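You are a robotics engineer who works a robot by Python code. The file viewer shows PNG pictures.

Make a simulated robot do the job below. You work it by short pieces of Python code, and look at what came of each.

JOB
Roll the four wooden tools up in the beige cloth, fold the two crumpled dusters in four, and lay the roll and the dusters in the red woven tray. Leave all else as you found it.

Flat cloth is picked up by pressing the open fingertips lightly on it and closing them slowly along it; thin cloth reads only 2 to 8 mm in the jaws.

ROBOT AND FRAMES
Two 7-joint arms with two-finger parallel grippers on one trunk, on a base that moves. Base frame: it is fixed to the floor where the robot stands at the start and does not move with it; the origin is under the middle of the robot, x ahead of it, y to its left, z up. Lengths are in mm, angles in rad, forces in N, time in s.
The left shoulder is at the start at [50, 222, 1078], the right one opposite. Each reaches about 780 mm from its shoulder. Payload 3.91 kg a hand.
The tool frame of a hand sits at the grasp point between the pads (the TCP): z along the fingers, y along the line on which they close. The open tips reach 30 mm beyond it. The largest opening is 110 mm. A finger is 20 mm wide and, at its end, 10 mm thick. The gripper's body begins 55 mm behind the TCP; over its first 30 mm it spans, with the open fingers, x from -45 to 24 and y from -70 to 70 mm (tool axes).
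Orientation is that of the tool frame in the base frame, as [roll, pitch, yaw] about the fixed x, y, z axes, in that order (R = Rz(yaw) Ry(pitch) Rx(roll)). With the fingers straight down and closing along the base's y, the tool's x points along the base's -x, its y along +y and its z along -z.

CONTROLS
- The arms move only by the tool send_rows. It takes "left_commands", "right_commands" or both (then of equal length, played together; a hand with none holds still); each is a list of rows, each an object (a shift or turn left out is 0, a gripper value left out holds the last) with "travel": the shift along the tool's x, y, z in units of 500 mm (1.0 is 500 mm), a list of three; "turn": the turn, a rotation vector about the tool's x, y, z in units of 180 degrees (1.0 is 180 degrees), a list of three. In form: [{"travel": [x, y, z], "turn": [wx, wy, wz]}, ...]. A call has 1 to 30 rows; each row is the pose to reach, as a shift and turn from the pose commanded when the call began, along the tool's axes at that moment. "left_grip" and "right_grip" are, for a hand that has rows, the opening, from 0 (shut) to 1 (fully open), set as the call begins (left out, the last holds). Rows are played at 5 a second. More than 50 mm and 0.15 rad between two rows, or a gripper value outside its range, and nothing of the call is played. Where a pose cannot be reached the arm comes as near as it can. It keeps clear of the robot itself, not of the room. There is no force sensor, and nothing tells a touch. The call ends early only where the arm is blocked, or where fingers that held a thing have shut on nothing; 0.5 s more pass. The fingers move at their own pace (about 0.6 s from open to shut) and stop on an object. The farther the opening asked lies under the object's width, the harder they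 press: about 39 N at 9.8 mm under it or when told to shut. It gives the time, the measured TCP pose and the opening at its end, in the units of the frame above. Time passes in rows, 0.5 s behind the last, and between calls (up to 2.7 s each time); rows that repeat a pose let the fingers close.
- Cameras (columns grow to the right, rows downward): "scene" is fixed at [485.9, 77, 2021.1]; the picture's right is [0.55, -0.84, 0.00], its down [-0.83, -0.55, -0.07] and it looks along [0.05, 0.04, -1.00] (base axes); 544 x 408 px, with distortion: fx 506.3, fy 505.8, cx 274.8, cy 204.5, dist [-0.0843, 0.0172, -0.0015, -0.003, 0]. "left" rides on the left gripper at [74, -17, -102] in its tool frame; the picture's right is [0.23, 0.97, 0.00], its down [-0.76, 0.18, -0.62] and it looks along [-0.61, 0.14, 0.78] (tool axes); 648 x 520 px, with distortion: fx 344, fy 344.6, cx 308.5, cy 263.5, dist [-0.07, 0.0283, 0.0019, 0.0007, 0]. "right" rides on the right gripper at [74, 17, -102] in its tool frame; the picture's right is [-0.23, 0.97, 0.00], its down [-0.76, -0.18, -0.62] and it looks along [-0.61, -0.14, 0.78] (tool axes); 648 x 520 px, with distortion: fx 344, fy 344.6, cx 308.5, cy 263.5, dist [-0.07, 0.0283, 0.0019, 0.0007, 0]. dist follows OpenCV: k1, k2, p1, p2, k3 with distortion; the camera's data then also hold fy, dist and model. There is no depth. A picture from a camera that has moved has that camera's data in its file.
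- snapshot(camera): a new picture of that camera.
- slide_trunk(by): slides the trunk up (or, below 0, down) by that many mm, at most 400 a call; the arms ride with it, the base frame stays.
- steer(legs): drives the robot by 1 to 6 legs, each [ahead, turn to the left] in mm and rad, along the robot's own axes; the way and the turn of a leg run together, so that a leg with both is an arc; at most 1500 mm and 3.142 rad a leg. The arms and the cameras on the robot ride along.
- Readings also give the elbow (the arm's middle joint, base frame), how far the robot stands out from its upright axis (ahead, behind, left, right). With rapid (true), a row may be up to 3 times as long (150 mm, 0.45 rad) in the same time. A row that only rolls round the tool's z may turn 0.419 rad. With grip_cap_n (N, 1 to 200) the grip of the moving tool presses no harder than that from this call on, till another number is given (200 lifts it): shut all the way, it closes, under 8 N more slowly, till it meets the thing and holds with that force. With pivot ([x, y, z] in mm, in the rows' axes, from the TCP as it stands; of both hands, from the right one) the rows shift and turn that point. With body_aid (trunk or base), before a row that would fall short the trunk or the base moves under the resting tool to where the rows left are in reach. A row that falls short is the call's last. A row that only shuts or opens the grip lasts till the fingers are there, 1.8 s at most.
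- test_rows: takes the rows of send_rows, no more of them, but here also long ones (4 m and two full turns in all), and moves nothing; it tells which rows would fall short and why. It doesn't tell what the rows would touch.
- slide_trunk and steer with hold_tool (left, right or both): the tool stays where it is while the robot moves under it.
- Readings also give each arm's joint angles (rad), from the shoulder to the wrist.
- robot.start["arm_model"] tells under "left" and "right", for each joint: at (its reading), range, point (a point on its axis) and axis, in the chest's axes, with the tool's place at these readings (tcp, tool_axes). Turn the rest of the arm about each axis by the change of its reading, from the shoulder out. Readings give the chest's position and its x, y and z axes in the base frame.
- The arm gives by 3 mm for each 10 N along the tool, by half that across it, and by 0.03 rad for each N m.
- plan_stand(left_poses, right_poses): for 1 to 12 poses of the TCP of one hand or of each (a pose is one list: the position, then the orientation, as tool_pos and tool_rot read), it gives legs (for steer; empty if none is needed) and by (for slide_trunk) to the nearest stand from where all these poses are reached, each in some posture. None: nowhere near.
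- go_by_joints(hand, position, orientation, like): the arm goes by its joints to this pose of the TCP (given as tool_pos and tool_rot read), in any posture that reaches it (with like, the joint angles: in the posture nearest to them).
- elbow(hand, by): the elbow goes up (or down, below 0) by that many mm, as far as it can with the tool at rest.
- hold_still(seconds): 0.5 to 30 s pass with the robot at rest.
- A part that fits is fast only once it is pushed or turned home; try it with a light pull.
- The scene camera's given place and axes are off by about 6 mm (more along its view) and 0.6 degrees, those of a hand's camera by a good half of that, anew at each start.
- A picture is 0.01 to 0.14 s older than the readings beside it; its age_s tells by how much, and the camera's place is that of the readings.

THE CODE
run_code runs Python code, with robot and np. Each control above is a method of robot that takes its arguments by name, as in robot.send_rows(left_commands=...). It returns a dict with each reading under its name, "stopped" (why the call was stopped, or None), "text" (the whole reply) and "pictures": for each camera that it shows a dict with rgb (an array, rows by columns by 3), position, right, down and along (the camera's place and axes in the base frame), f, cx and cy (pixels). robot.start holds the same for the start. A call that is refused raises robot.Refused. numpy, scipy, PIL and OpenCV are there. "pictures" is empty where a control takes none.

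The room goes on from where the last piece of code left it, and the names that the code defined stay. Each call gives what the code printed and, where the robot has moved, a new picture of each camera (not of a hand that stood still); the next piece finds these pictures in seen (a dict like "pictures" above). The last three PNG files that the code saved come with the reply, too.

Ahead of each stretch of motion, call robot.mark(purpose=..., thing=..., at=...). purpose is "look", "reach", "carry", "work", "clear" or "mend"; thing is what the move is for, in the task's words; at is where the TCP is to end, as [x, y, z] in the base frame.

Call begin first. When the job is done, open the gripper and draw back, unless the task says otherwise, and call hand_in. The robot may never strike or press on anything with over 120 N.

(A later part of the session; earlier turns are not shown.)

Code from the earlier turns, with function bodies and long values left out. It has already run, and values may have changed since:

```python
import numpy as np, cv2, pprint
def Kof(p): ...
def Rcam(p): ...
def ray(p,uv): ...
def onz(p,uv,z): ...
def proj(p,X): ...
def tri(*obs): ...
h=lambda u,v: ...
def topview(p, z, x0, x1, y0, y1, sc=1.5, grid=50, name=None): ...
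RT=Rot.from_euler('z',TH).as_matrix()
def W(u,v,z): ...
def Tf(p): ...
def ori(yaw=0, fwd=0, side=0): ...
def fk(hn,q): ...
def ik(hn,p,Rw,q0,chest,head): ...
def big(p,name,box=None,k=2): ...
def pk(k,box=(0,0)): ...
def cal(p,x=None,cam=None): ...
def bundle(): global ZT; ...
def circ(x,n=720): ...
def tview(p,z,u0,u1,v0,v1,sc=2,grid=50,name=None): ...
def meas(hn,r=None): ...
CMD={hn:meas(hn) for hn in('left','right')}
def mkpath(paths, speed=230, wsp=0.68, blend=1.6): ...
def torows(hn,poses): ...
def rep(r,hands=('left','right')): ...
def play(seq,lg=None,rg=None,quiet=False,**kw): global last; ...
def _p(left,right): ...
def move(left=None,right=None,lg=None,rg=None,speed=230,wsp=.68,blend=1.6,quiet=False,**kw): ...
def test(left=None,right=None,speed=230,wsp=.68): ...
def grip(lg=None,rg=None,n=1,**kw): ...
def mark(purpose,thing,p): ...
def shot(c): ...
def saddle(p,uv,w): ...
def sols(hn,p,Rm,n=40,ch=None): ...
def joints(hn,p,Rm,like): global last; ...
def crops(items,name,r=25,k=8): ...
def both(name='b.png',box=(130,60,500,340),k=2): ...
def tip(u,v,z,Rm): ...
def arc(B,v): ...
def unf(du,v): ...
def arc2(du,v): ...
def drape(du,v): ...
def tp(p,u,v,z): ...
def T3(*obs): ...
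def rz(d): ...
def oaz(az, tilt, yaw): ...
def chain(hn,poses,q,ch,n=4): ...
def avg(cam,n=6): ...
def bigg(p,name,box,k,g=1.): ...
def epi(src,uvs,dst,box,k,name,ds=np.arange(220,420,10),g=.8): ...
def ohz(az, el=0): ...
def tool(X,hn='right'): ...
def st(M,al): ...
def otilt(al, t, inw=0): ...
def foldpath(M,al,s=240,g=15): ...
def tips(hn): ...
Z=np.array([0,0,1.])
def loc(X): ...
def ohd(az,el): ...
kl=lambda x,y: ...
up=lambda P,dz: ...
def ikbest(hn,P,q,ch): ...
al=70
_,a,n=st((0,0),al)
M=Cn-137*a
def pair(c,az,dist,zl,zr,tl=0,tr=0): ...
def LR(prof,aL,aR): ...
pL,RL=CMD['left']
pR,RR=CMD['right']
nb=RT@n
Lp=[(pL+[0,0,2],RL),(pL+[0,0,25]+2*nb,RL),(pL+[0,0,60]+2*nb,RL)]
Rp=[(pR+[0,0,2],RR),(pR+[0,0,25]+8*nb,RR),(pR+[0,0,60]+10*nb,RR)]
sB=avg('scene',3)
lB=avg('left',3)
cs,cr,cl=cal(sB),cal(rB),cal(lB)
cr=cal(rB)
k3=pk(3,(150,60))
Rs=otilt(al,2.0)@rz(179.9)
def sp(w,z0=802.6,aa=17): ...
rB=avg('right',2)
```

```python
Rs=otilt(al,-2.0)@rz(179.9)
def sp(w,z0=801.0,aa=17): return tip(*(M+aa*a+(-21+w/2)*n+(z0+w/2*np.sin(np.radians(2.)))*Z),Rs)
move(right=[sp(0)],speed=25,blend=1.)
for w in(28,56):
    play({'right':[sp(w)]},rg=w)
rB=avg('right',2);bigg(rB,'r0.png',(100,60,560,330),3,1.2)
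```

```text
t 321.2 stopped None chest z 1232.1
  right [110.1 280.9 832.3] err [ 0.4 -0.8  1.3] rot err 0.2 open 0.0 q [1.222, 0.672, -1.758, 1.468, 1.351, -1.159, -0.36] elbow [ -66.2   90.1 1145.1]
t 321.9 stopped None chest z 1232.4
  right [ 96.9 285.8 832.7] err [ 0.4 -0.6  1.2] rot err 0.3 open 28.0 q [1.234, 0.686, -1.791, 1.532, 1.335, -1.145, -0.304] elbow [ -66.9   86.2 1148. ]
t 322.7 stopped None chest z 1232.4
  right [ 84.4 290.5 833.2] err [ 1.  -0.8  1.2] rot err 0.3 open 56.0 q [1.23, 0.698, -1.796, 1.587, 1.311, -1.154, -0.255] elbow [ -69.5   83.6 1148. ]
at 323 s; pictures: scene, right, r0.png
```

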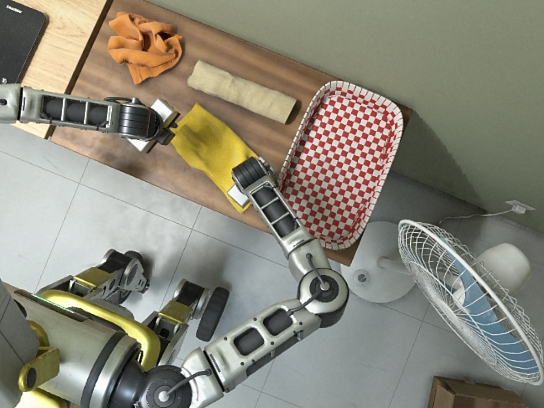

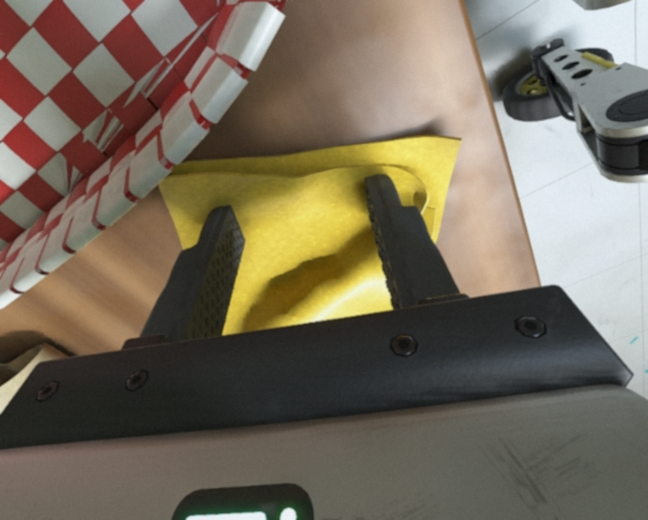

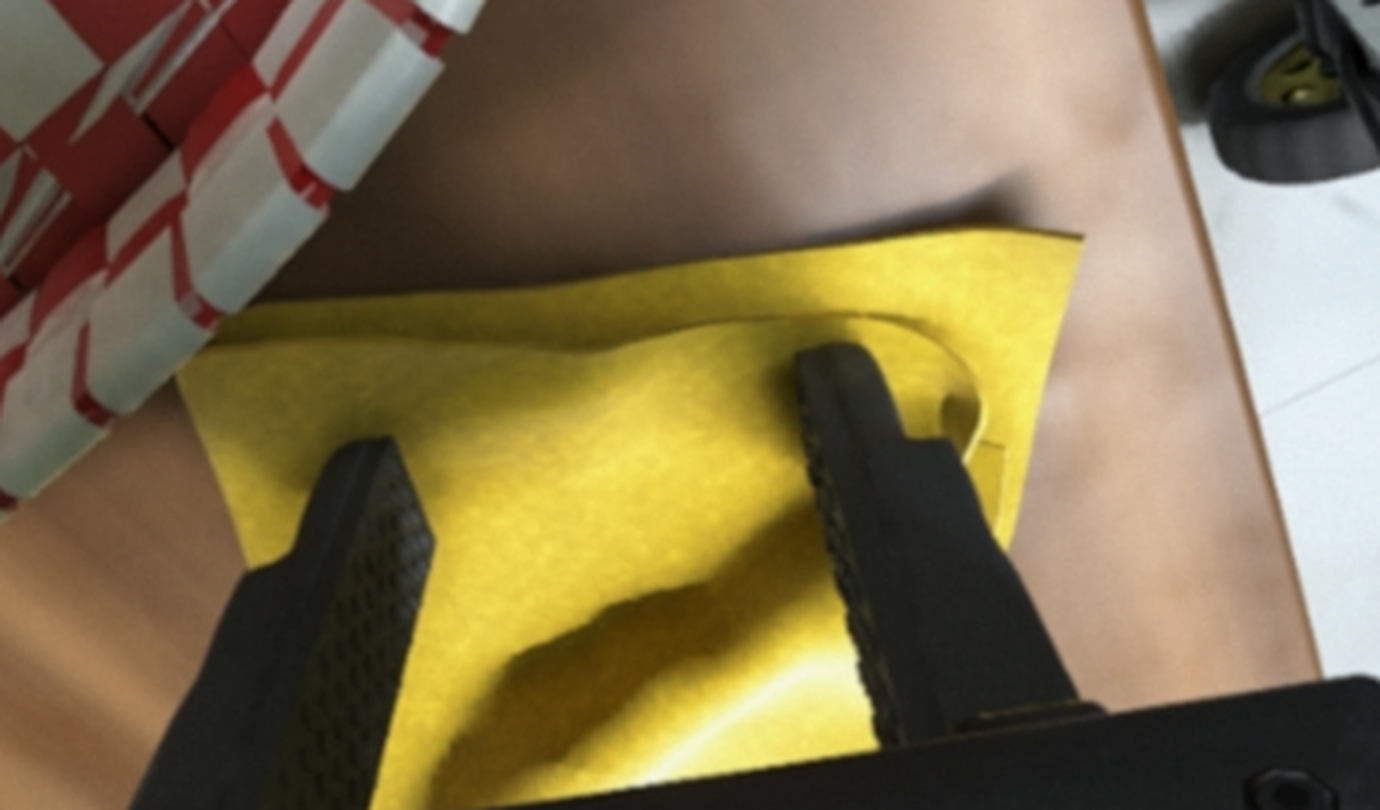

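```python
play({'right':[sp(92)]},rg=92)
p,Rm=CMD['right']
move(right=[(p+[0,0,25],Rm),(p+[0,0,70]+RT@[0,25,0],Rm)],speed=[90,150])
sB=avg('scene',3);rB=avg('right',3);lB=avg('left',3);cs,cr,cl=cal(sB),cal(rB),cal(lB)
bigg(rB,'r.png',(100,30,560,330),3,1.2)
tview(cs,803,-50,300,230,680,2,50,'s.png')
bigg(lB,'l.png',(150,60,550,330),3,.9)
```

```text
t 323.4 stopped None chest z 1232.4
  right [ 67.2 295.9 833.8] err [ 0.8 -1.5  1.2] rot err 0.3 open 92.2 q [1.222, 0.723, -1.801, 1.665, 1.276, -1.152, -0.195] elbow [ -74.7   77.5 1147. ]
t 324.8 stopped None chest z 1232.6
  right [ 66.7 320.7 902.7] err [ 0.2 -1.7  0.1] rot err 0.1 open 92.0 q [1.353, 0.719, -1.758, 1.787, 1.37, -1.29, -0.115] elbow [ -64.3   78.6 1178. ]
at 325 s; pictures: scene, right, r.png, s.png, l.png
```

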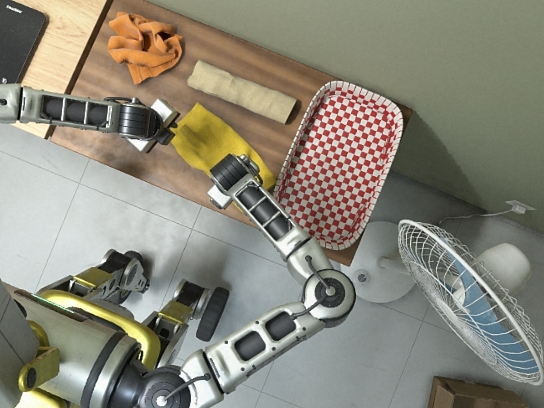

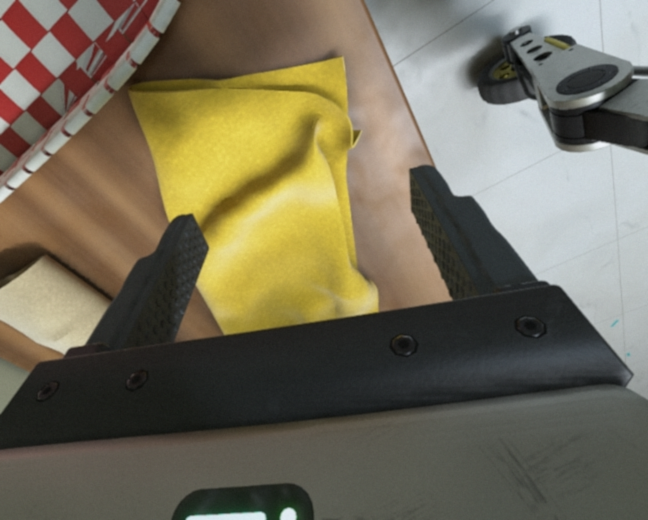

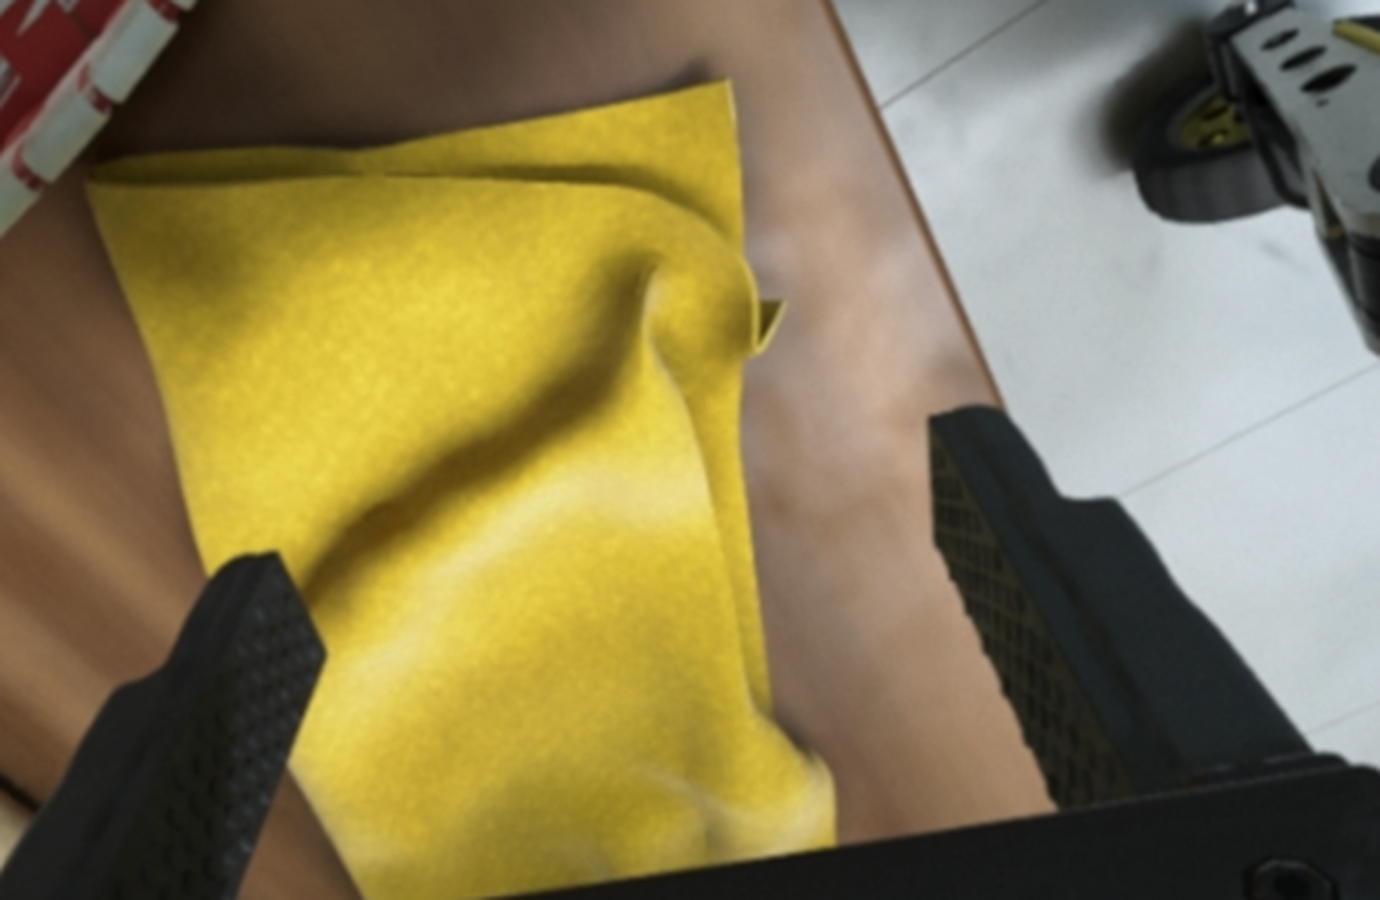

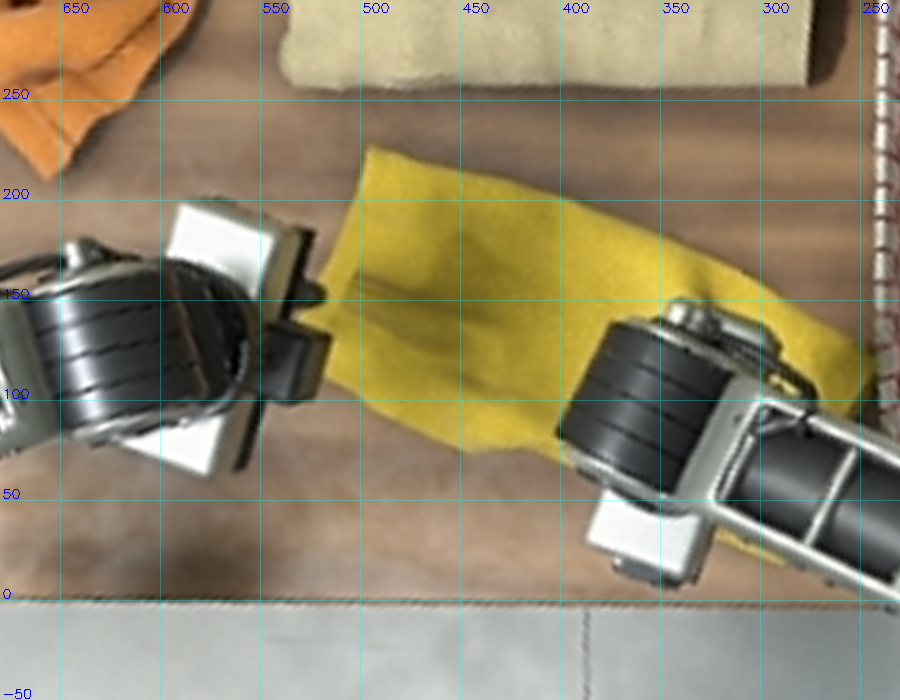

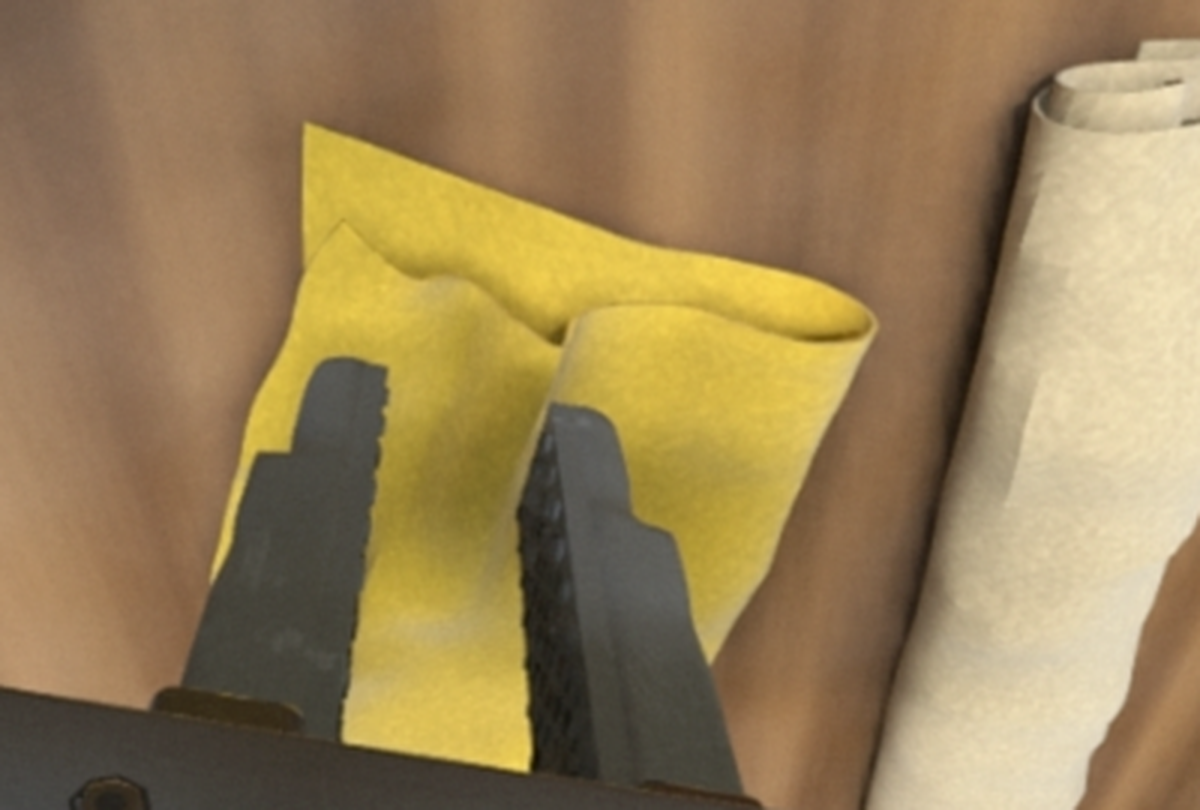

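```python
mark('reach','yellow duster',CMD['right'][0]+RT@np.array([80,0,0.]))
last=robot.steer(legs=[[80,0]])
for hn in('left','right'): CMD[hn]=meas(hn)
CH=np.array(last['chest position'],float);HD=last['robot x, y, heading'][2];print(Tf(CH),HD,tips('left'),tips('right'))
Rs=otilt(340,2.0)
def sp(w,z0=801.0,nn=52): return tip(*(M+(82-w/2)*a+nn*n+(z0+w/2*np.sin(np.radians(2.)))*Z),Rs)
oL2=otilt(160,0,-14);oR2=otilt(340,0,-14)
Lp=[tip(*(M+290*a+30*n+880*Z),otilt(125,0,-7)),tip(*(M+275*a+42*n+860*Z),oL2)]
Rp=[tip(*(M+70*a+20*n+868*Z),otilt(300,1)),sp(0,835)]
r=test(left=Lp,right=Rp)
if 'every row is in reach' in r['text']:
    mark('mend','yellow duster',sp(0)[0])
    move(left=Lp,right=Rp,lg=30,rg=0,wsp=.72)
    sB=avg('scene',3);rB=avg('right',3);lB=avg('left',3);cs,cr,cl=cal(sB),cal(rB),cal(lB)
    bigg(rB,'r.png',(100,30,560,330),3,1.2);bigg(lB,'l.png',(50,60,500,330),3,.9)
```

```text
[-265.4  482.5 1232.6] 0.191 [212.1 515.6 867.2] [144.6 321.7 871.9]
14 rows: every row is in reach
t 330.1 stopped None chest z 1232.6
  left [131.5 548.9 889.4] err [0.6 0.4 0.3] rot err 0.1 open 30.0 q [1.515, 0.452, -2.065, 1.911, 1.068, -1.025, 1.309] elbow [  58.7  818.7 1208. ]
  right [ 62.2 369.3 866. ] err [-0.5  0.2  1. ] rot err 0.2 open 16.0 q [1.363, 0.579, -1.979, 1.998, 1.182, -1.22, -1.265] elbow [  35.8  112.3 1171. ]
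at 330 s; pictures: scene, right, left, r.png, l.png
```

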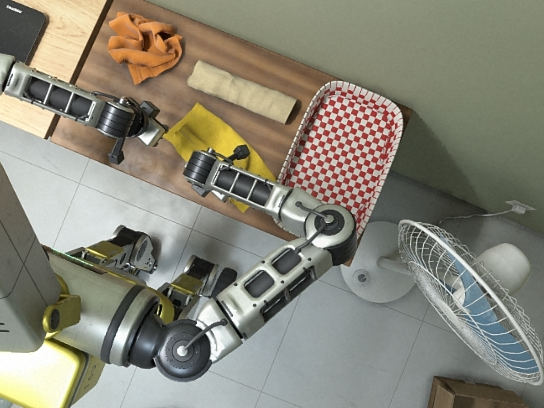

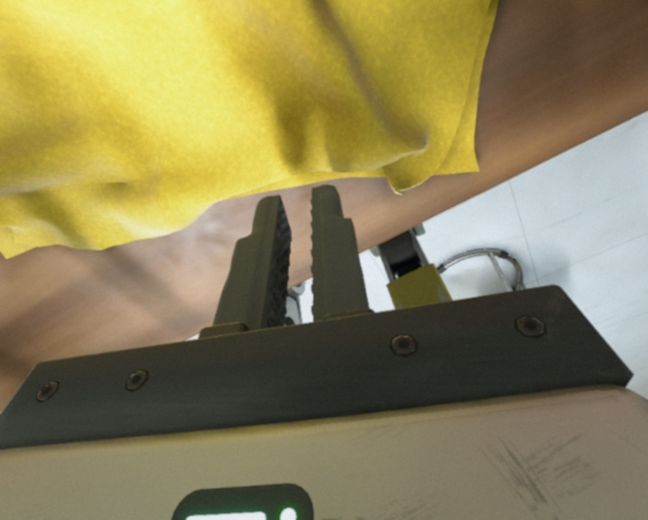

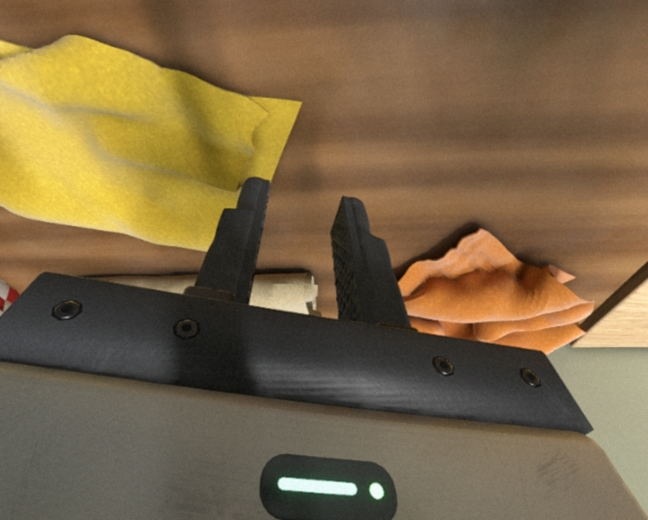

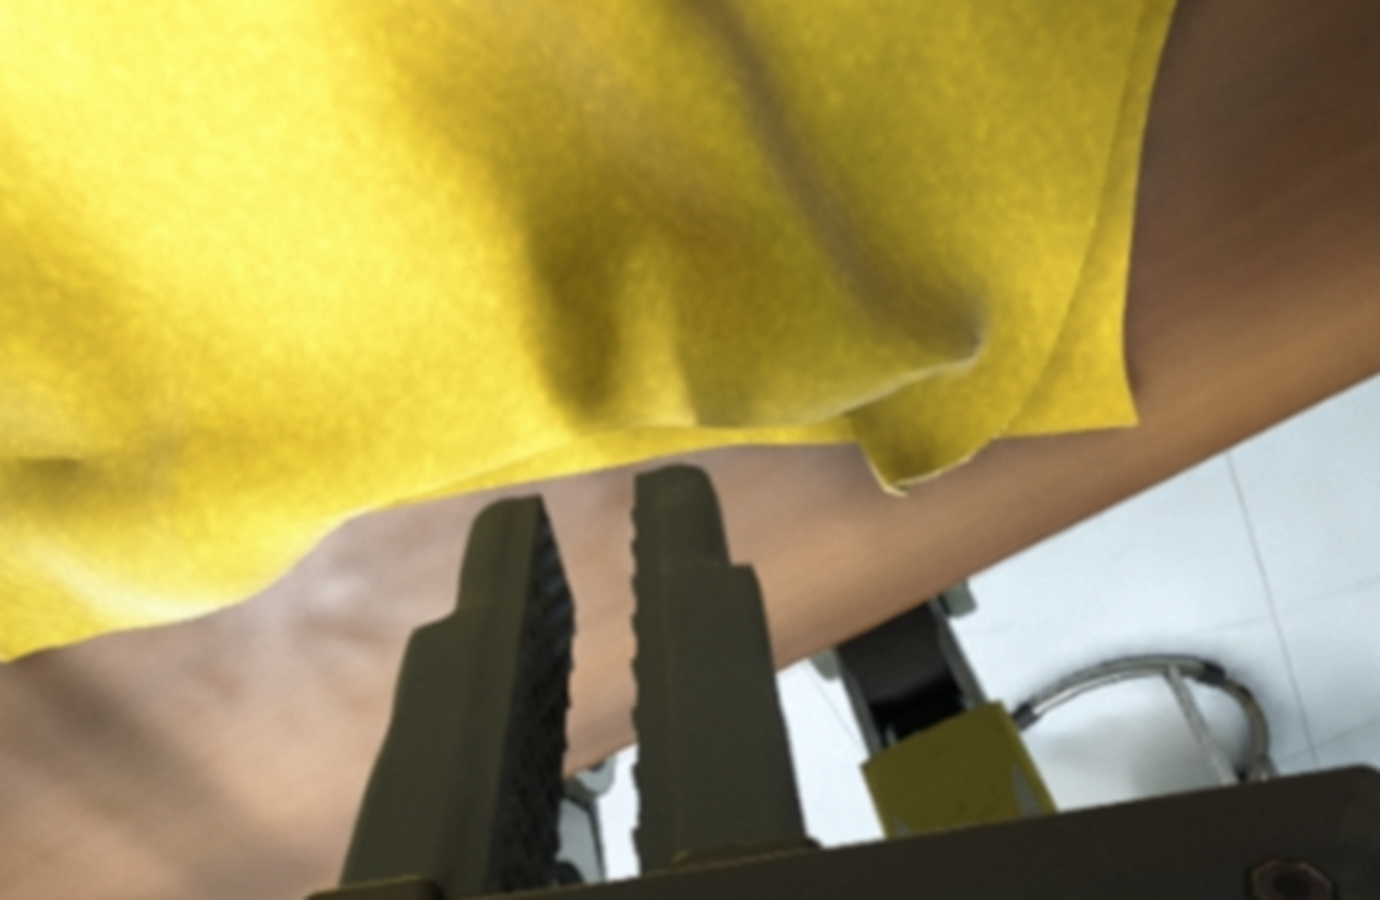

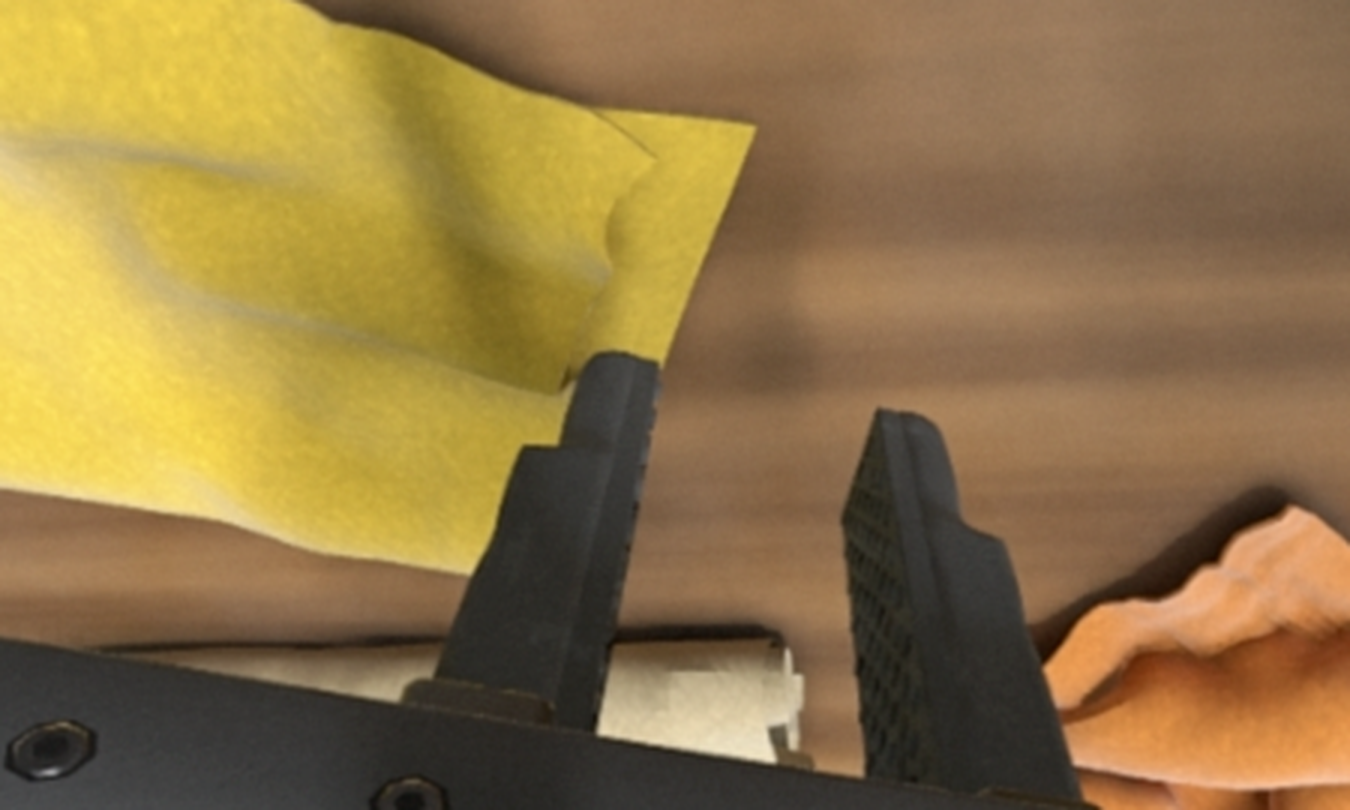

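```python
def sp(w,z0=801.0,nn=54): return tip(*(M+(80-w/2)*a+nn*n+(z0+w/2*np.sin(np.radians(2.)))*Z),Rs)
move(right=[sp(4,808),sp(4)],speed=[70,25],quiet=True)
for w in(34,64,92): play({'right':[sp(w)]},rg=w,quiet=True)
p,Rm=CMD['right']
Rp=[(p+[0,0,25],Rm),tip(*(M+110*a+10*n+860*Z),otilt(340,0,-7))]
mark('reach','yellow duster',Rp[-1][0])
move(right=Rp,speed=[90,170],rg=92)
sB=avg('scene',3);rB=avg('right',3);lB=avg('left',3);cs,cr,cl=cal(sB),cal(rB),cal(lB)
bigg(rB,'r.png',(100,0,648,330),2,1.2);tview(cs,803,-50,300,230,680,2,50,'s.png')
```

```text
t 336.4 stopped None chest z 1232.7
  right [113.9 379.3 889.8] err [-0.9  0.5  0. ] rot err 0.2 open 92.0 q [1.412, 0.553, -1.894, 1.784, 1.466, -1.204, -1.546] elbow [  43.4  120.  1185. ]
at 336 s; pictures: scene, right, r.png, s.png
```

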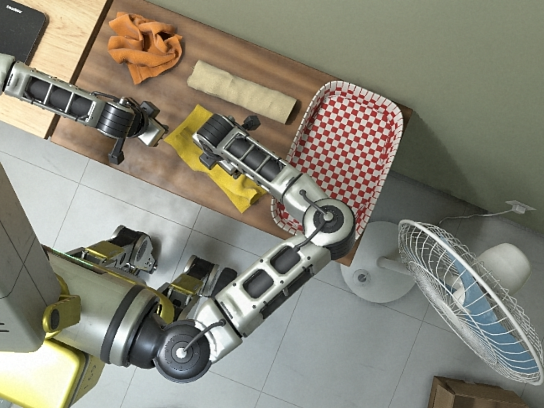

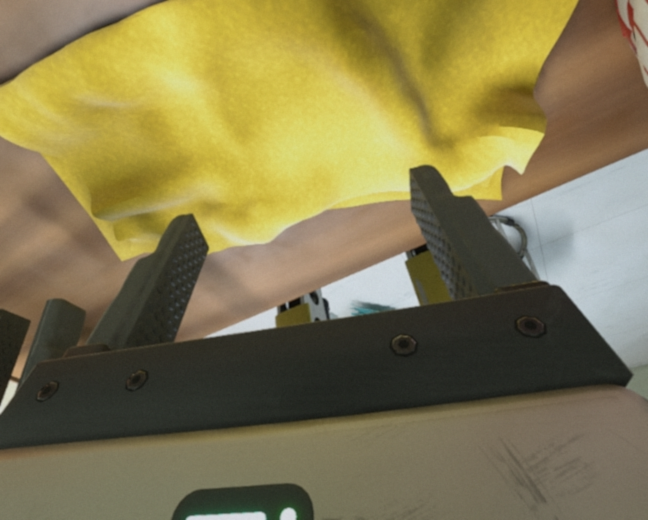

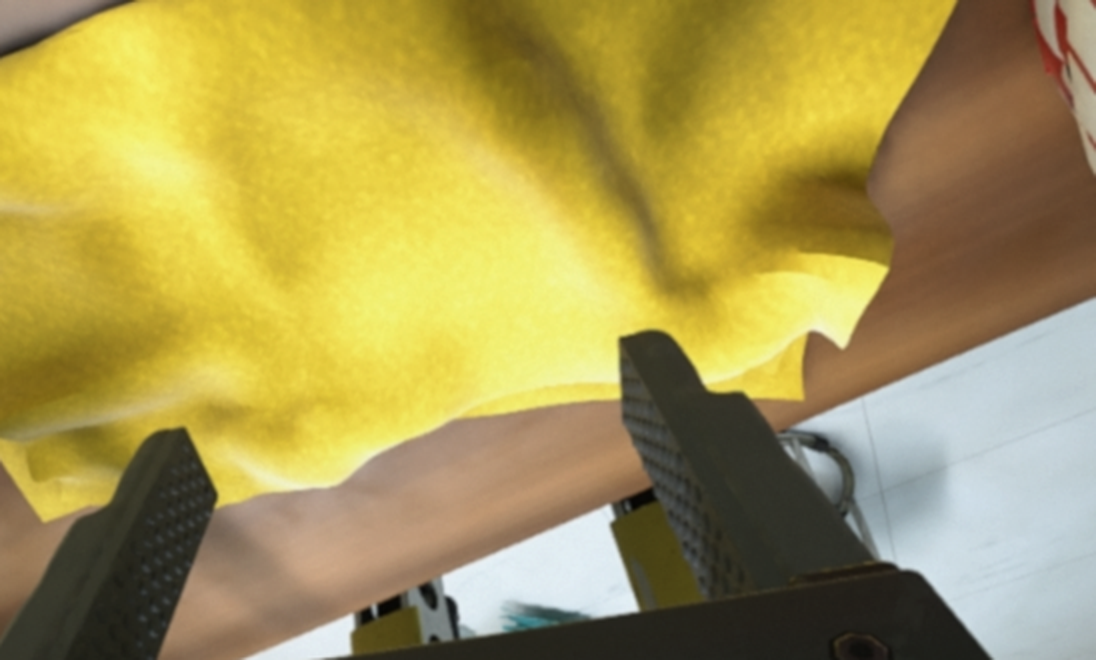

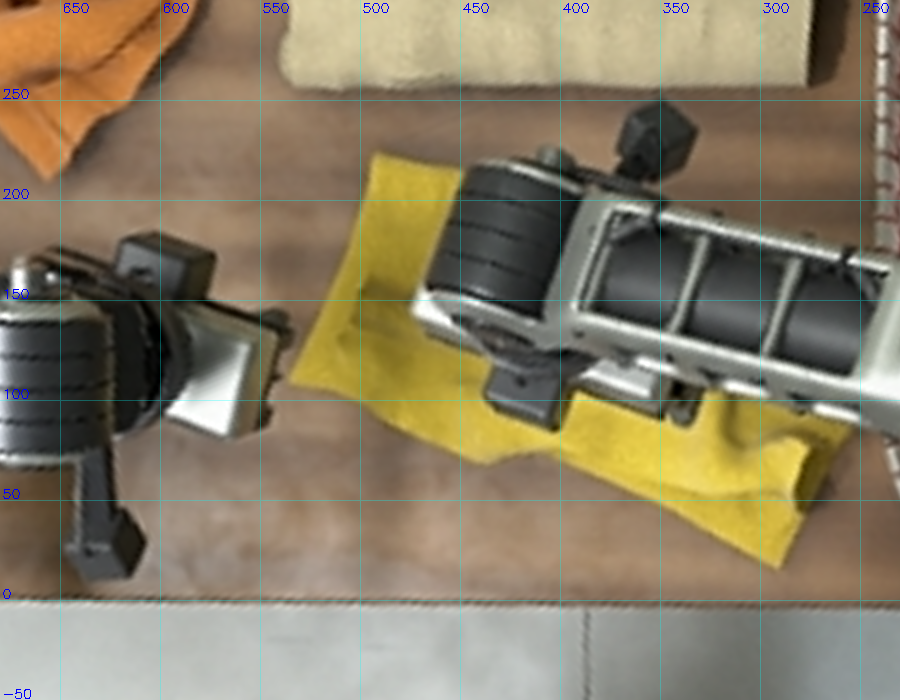

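```python
k3=pk(3,(50,60))
bigg(lB,'l0.png',(50,60,500,330),3,.9)
for nm,p,z in[('bottom corner',(756,127),803),('top corner',(655,157),805),('top edge',(606,235),806),('bottom edge',(690,290),803),('top edge',(575,365),808)]:
    print(nm,loc(Tf(onz(cl,k3(*p),z))))
Lp=[tip(*(M+255*a+42*n+845*Z),oL2),tip(*(M+244*a+42*n+825*Z),oL2)]
Rp=[tip(*(M+205*a-42*n+860*Z),oR2),tip(*(M+231*a-45*n+832*Z),oR2)]
r=test(left=Lp,right=Rp)
if 'every row is in reach' in r['text']:
    mark('reach','yellow duster',Rp[-1][0])
    move(left=Lp,right=Rp,lg=30,rg=28,speed=[160,90],grip_cap_n=200)
    sB=avg('scene',3);rB=avg('right',4);lB=avg('left',4);cs,cr,cl=cal(sB),cal(rB),cal(lB)
    bigg(rB,'r.png',(130,60,480,330),4,1.2);bigg(lB,'l.png',(130,60,480,330),4,1.)
```

```text
bottom corner [264.9  60.6 803. ]
top corner [249.1  52.1 805. ]
top edge [242.5  35.5 806. ]
bottom edge [259.3  25.6 803. ]
top edge [239.5   5.6 808. ]
5 rows: every row is in reach
t 338.5 stopped None chest z 1232.0
  left [120.3 519.2 854.7] err [ 0.  -0.2  0.6] rot err 0.2 open 30.0 q [1.431, 0.333, -2.087, 1.826, 0.998, -1.011, 1.395] elbow [  67.5  785.4 1182. ]
  right [210.6 472.3 860.9] err [-0.7 -0.1 -0.2] rot err 0.1 open 27.6 q [1.279, 0.075, -1.756, 0.925, 1.691, -1.321, -1.967] elbow [  68.9  257.6 1143. ]
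at 338 s; pictures: scene, right, left, l0.png, r.png, l.png
```

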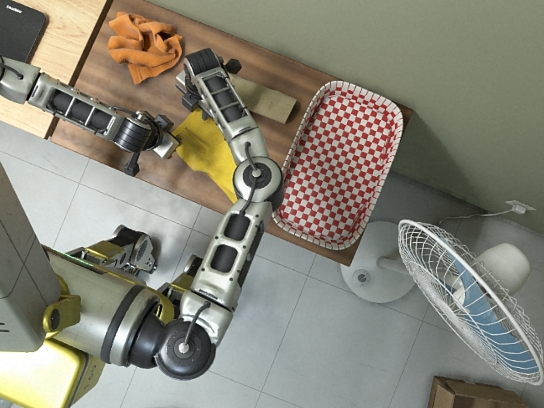

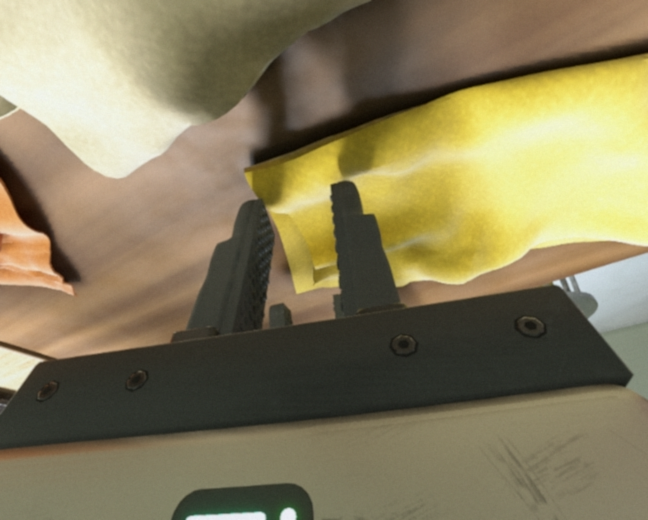

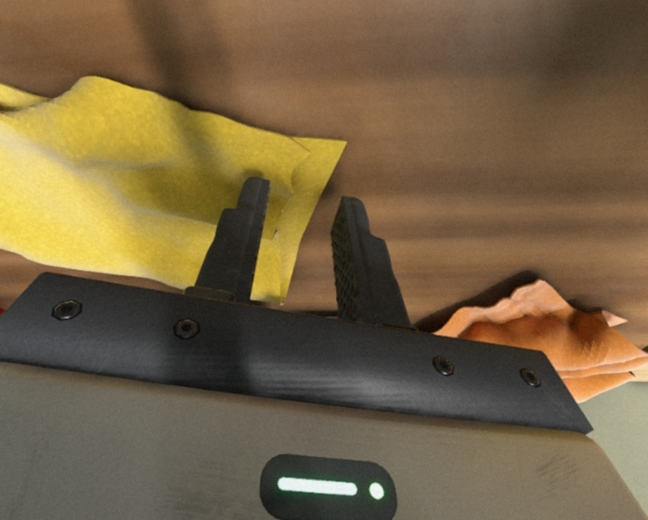

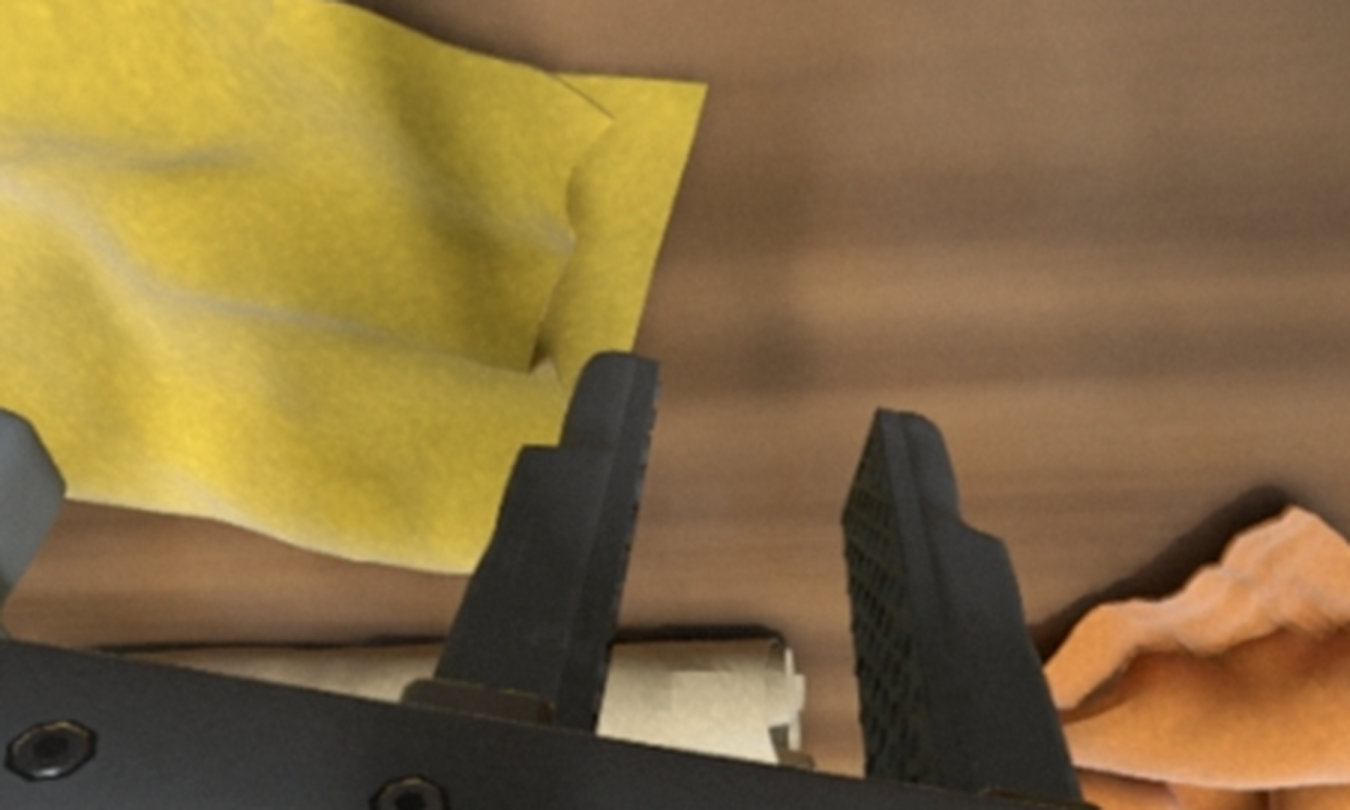

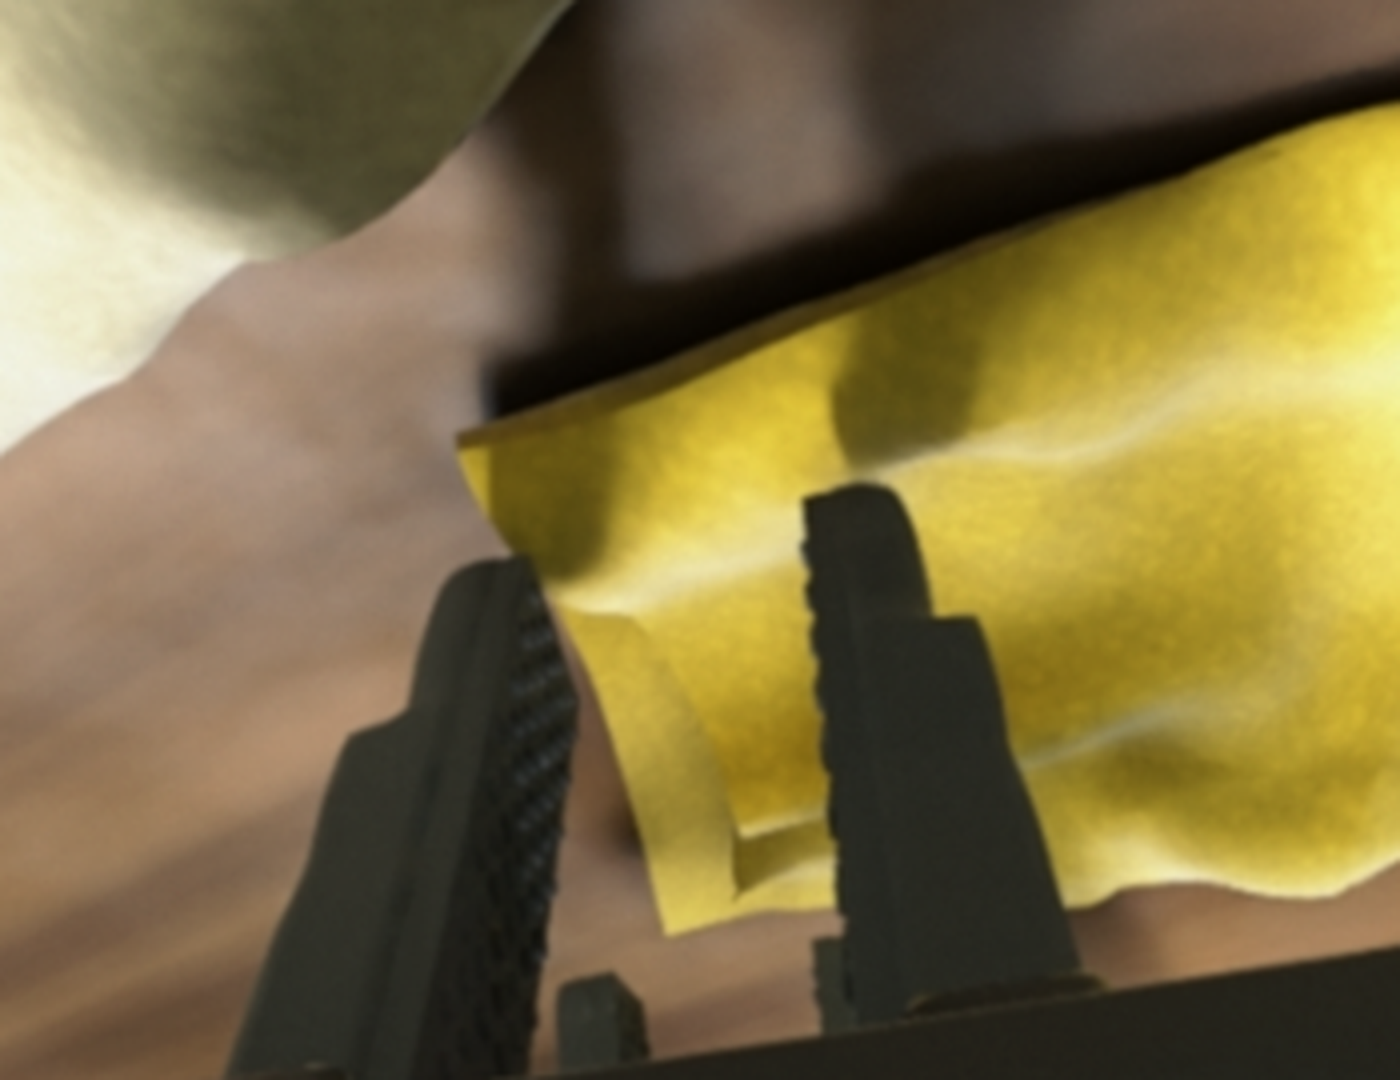

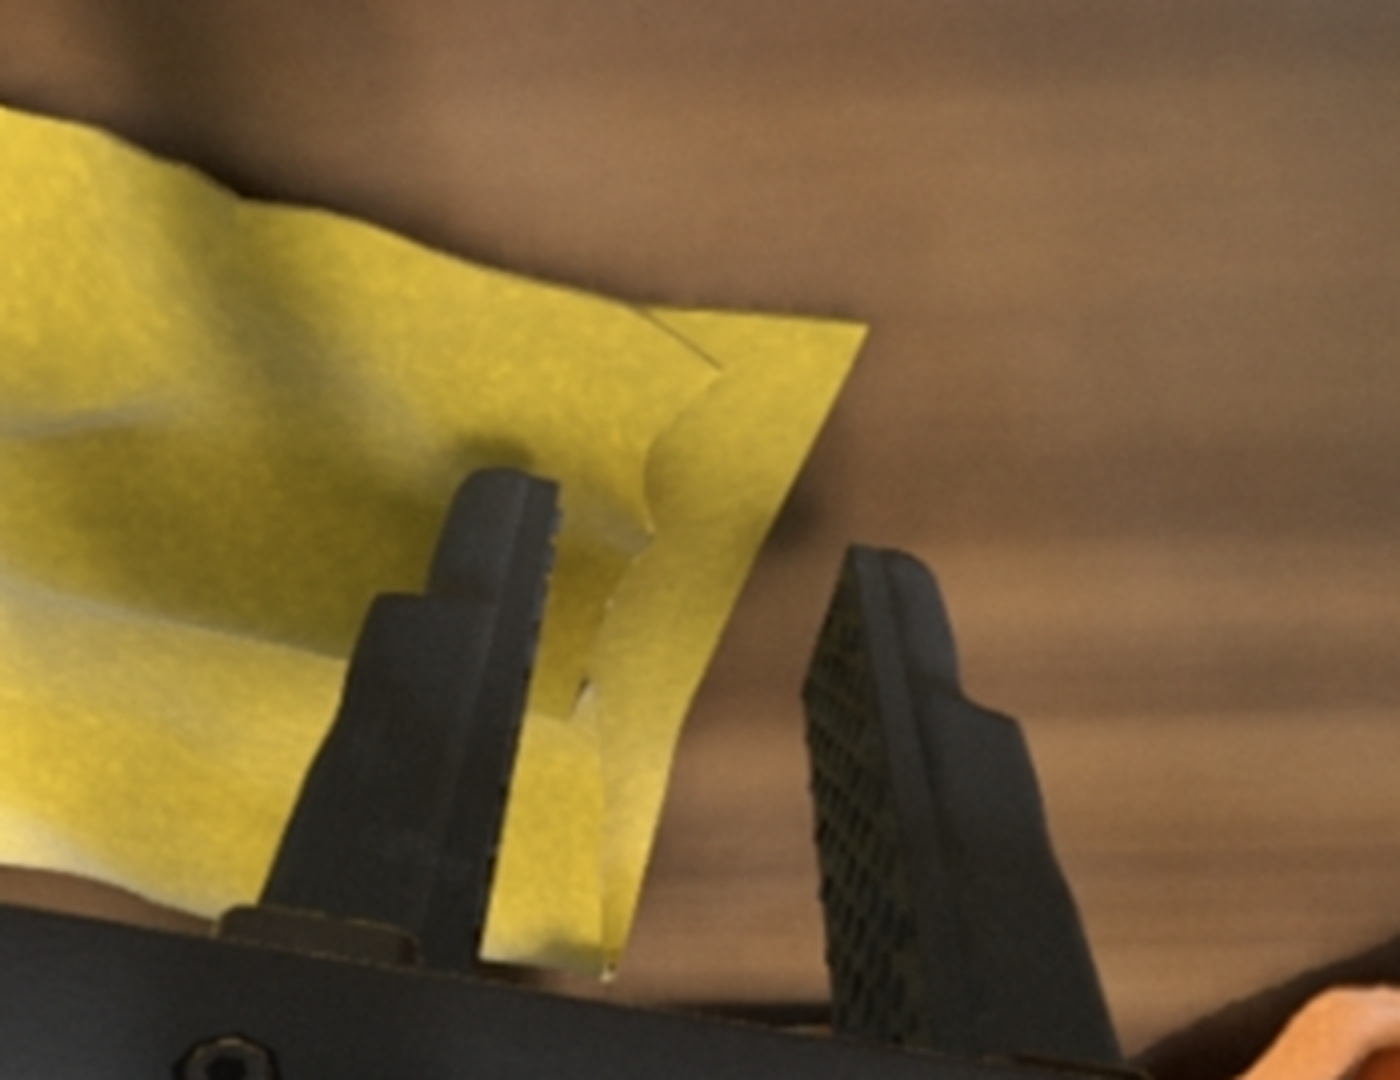

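```python
k4=pk(4,(130,60))
for nm,p,z in[('bottom corner',(868,325),803),('top corner',(722,370),805),('top edge',(645,480),806),('top edge',(610,600),806),('bottom edge',(790,490),803),('bottom edge',(750,570),803)]:
    print(nm,loc(Tf(onz(cl,k4(*p),z))))
print('loop end',loc(T3((cr,k4(457,437)),(cl,k4(610,980)))))
print('bottom corner',loc(T3((cr,k4(667,937)),(cl,k4(868,325)))))
for p in[(457,437),(550,600),(635,617),(800,315),(1100,200)]: print(p,loc(Tf(onz(cr,k4(*p),812))))
```

```text
bottom corner [255.   66.2 803. ]
top corner [240.7  57.8 805. ]
top edge [235.2  41.3 806. ]
top edge [234.3  21.  806. ]
bottom edge [252.7  42.1 803. ]
bottom edge [251.2  28.3 803. ]
[223.1 487.4 814.9] [0.6, 0.6]
loop end [249.1 -58.3 814.9]
[109.4 536.  801.4] [0.6, 0.6]
bottom corner [255.9  65.1 801.4]
(457, 437) [250.7 -56.2 812. ]
(550, 600) [248.2 -29.9 812. ]
(635, 617) [238.7 -24.2 812. ]
(800, 315) [210.8 -61.8 812. ]
(1100, 200) [179.6 -67.4 812. ]
at 338 s; pictures: none, as the robot has not moved
```

```python
def PL(z,aa=231,nn=39): return tip(*(M+aa*a+nn*n+z*Z),oL2)
def PR(z,aa=228,nn=-41): return tip(*(M+aa*a+nn*n+z*Z),oR2)
mark('reach','yellow duster',PL(802.5)[0])
move(left=[PL(812),PL(802.3)],right=[PR(815),PR(802.8)],lg=28,speed=[70,25],blend=1.)
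grip(lg=0,rg=0,grip_cap_n=7)
rB=avg('right',2);lB=avg('left',2);bigg(rB,'r.png',(130,60,480,330),3,1.2);bigg(lB,'l.png',(130,60,480,330),3,1.)
```

```text
t 339.8 stopped None chest z 1232.5
  left [118.4 506.2 834.3] err [-0.2  0.1  2.9] rot err 0.2 open 26.9 q [1.372, 0.283, -2.091, 1.754, 0.963, -0.997, 1.407] elbow [  67.8  771.1 1165. ]
  right [205.8 471.1 833.7] err [-0.7  0.1  1.8] rot err 0.2 open 27.5 q [1.237, 0.052, -1.796, 0.873, 1.696, -1.265, -1.997] elbow [  64.9  263.5 1131. ]
t 341.8 stopped None chest z 1232.3
  left [118.2 505.3 834.3] err [-0.5 -0.9  2.9] rot err 0.2 open 4.3 q [1.37, 0.278, -2.089, 1.756, 0.956, -1.005, 1.412] elbow [  67.7  770.1 1165. ]
  right [206.2 471.4 833.7] err [-0.2  0.4  1.8] rot err 0.3 open 0.0 q [1.236, 0.054, -1.791, 0.871, 1.696, -1.267, -2.0] elbow [  64.9  263.5 1130. ]
at 342 s; pictures: scene, right, left, r.png, l.png
```

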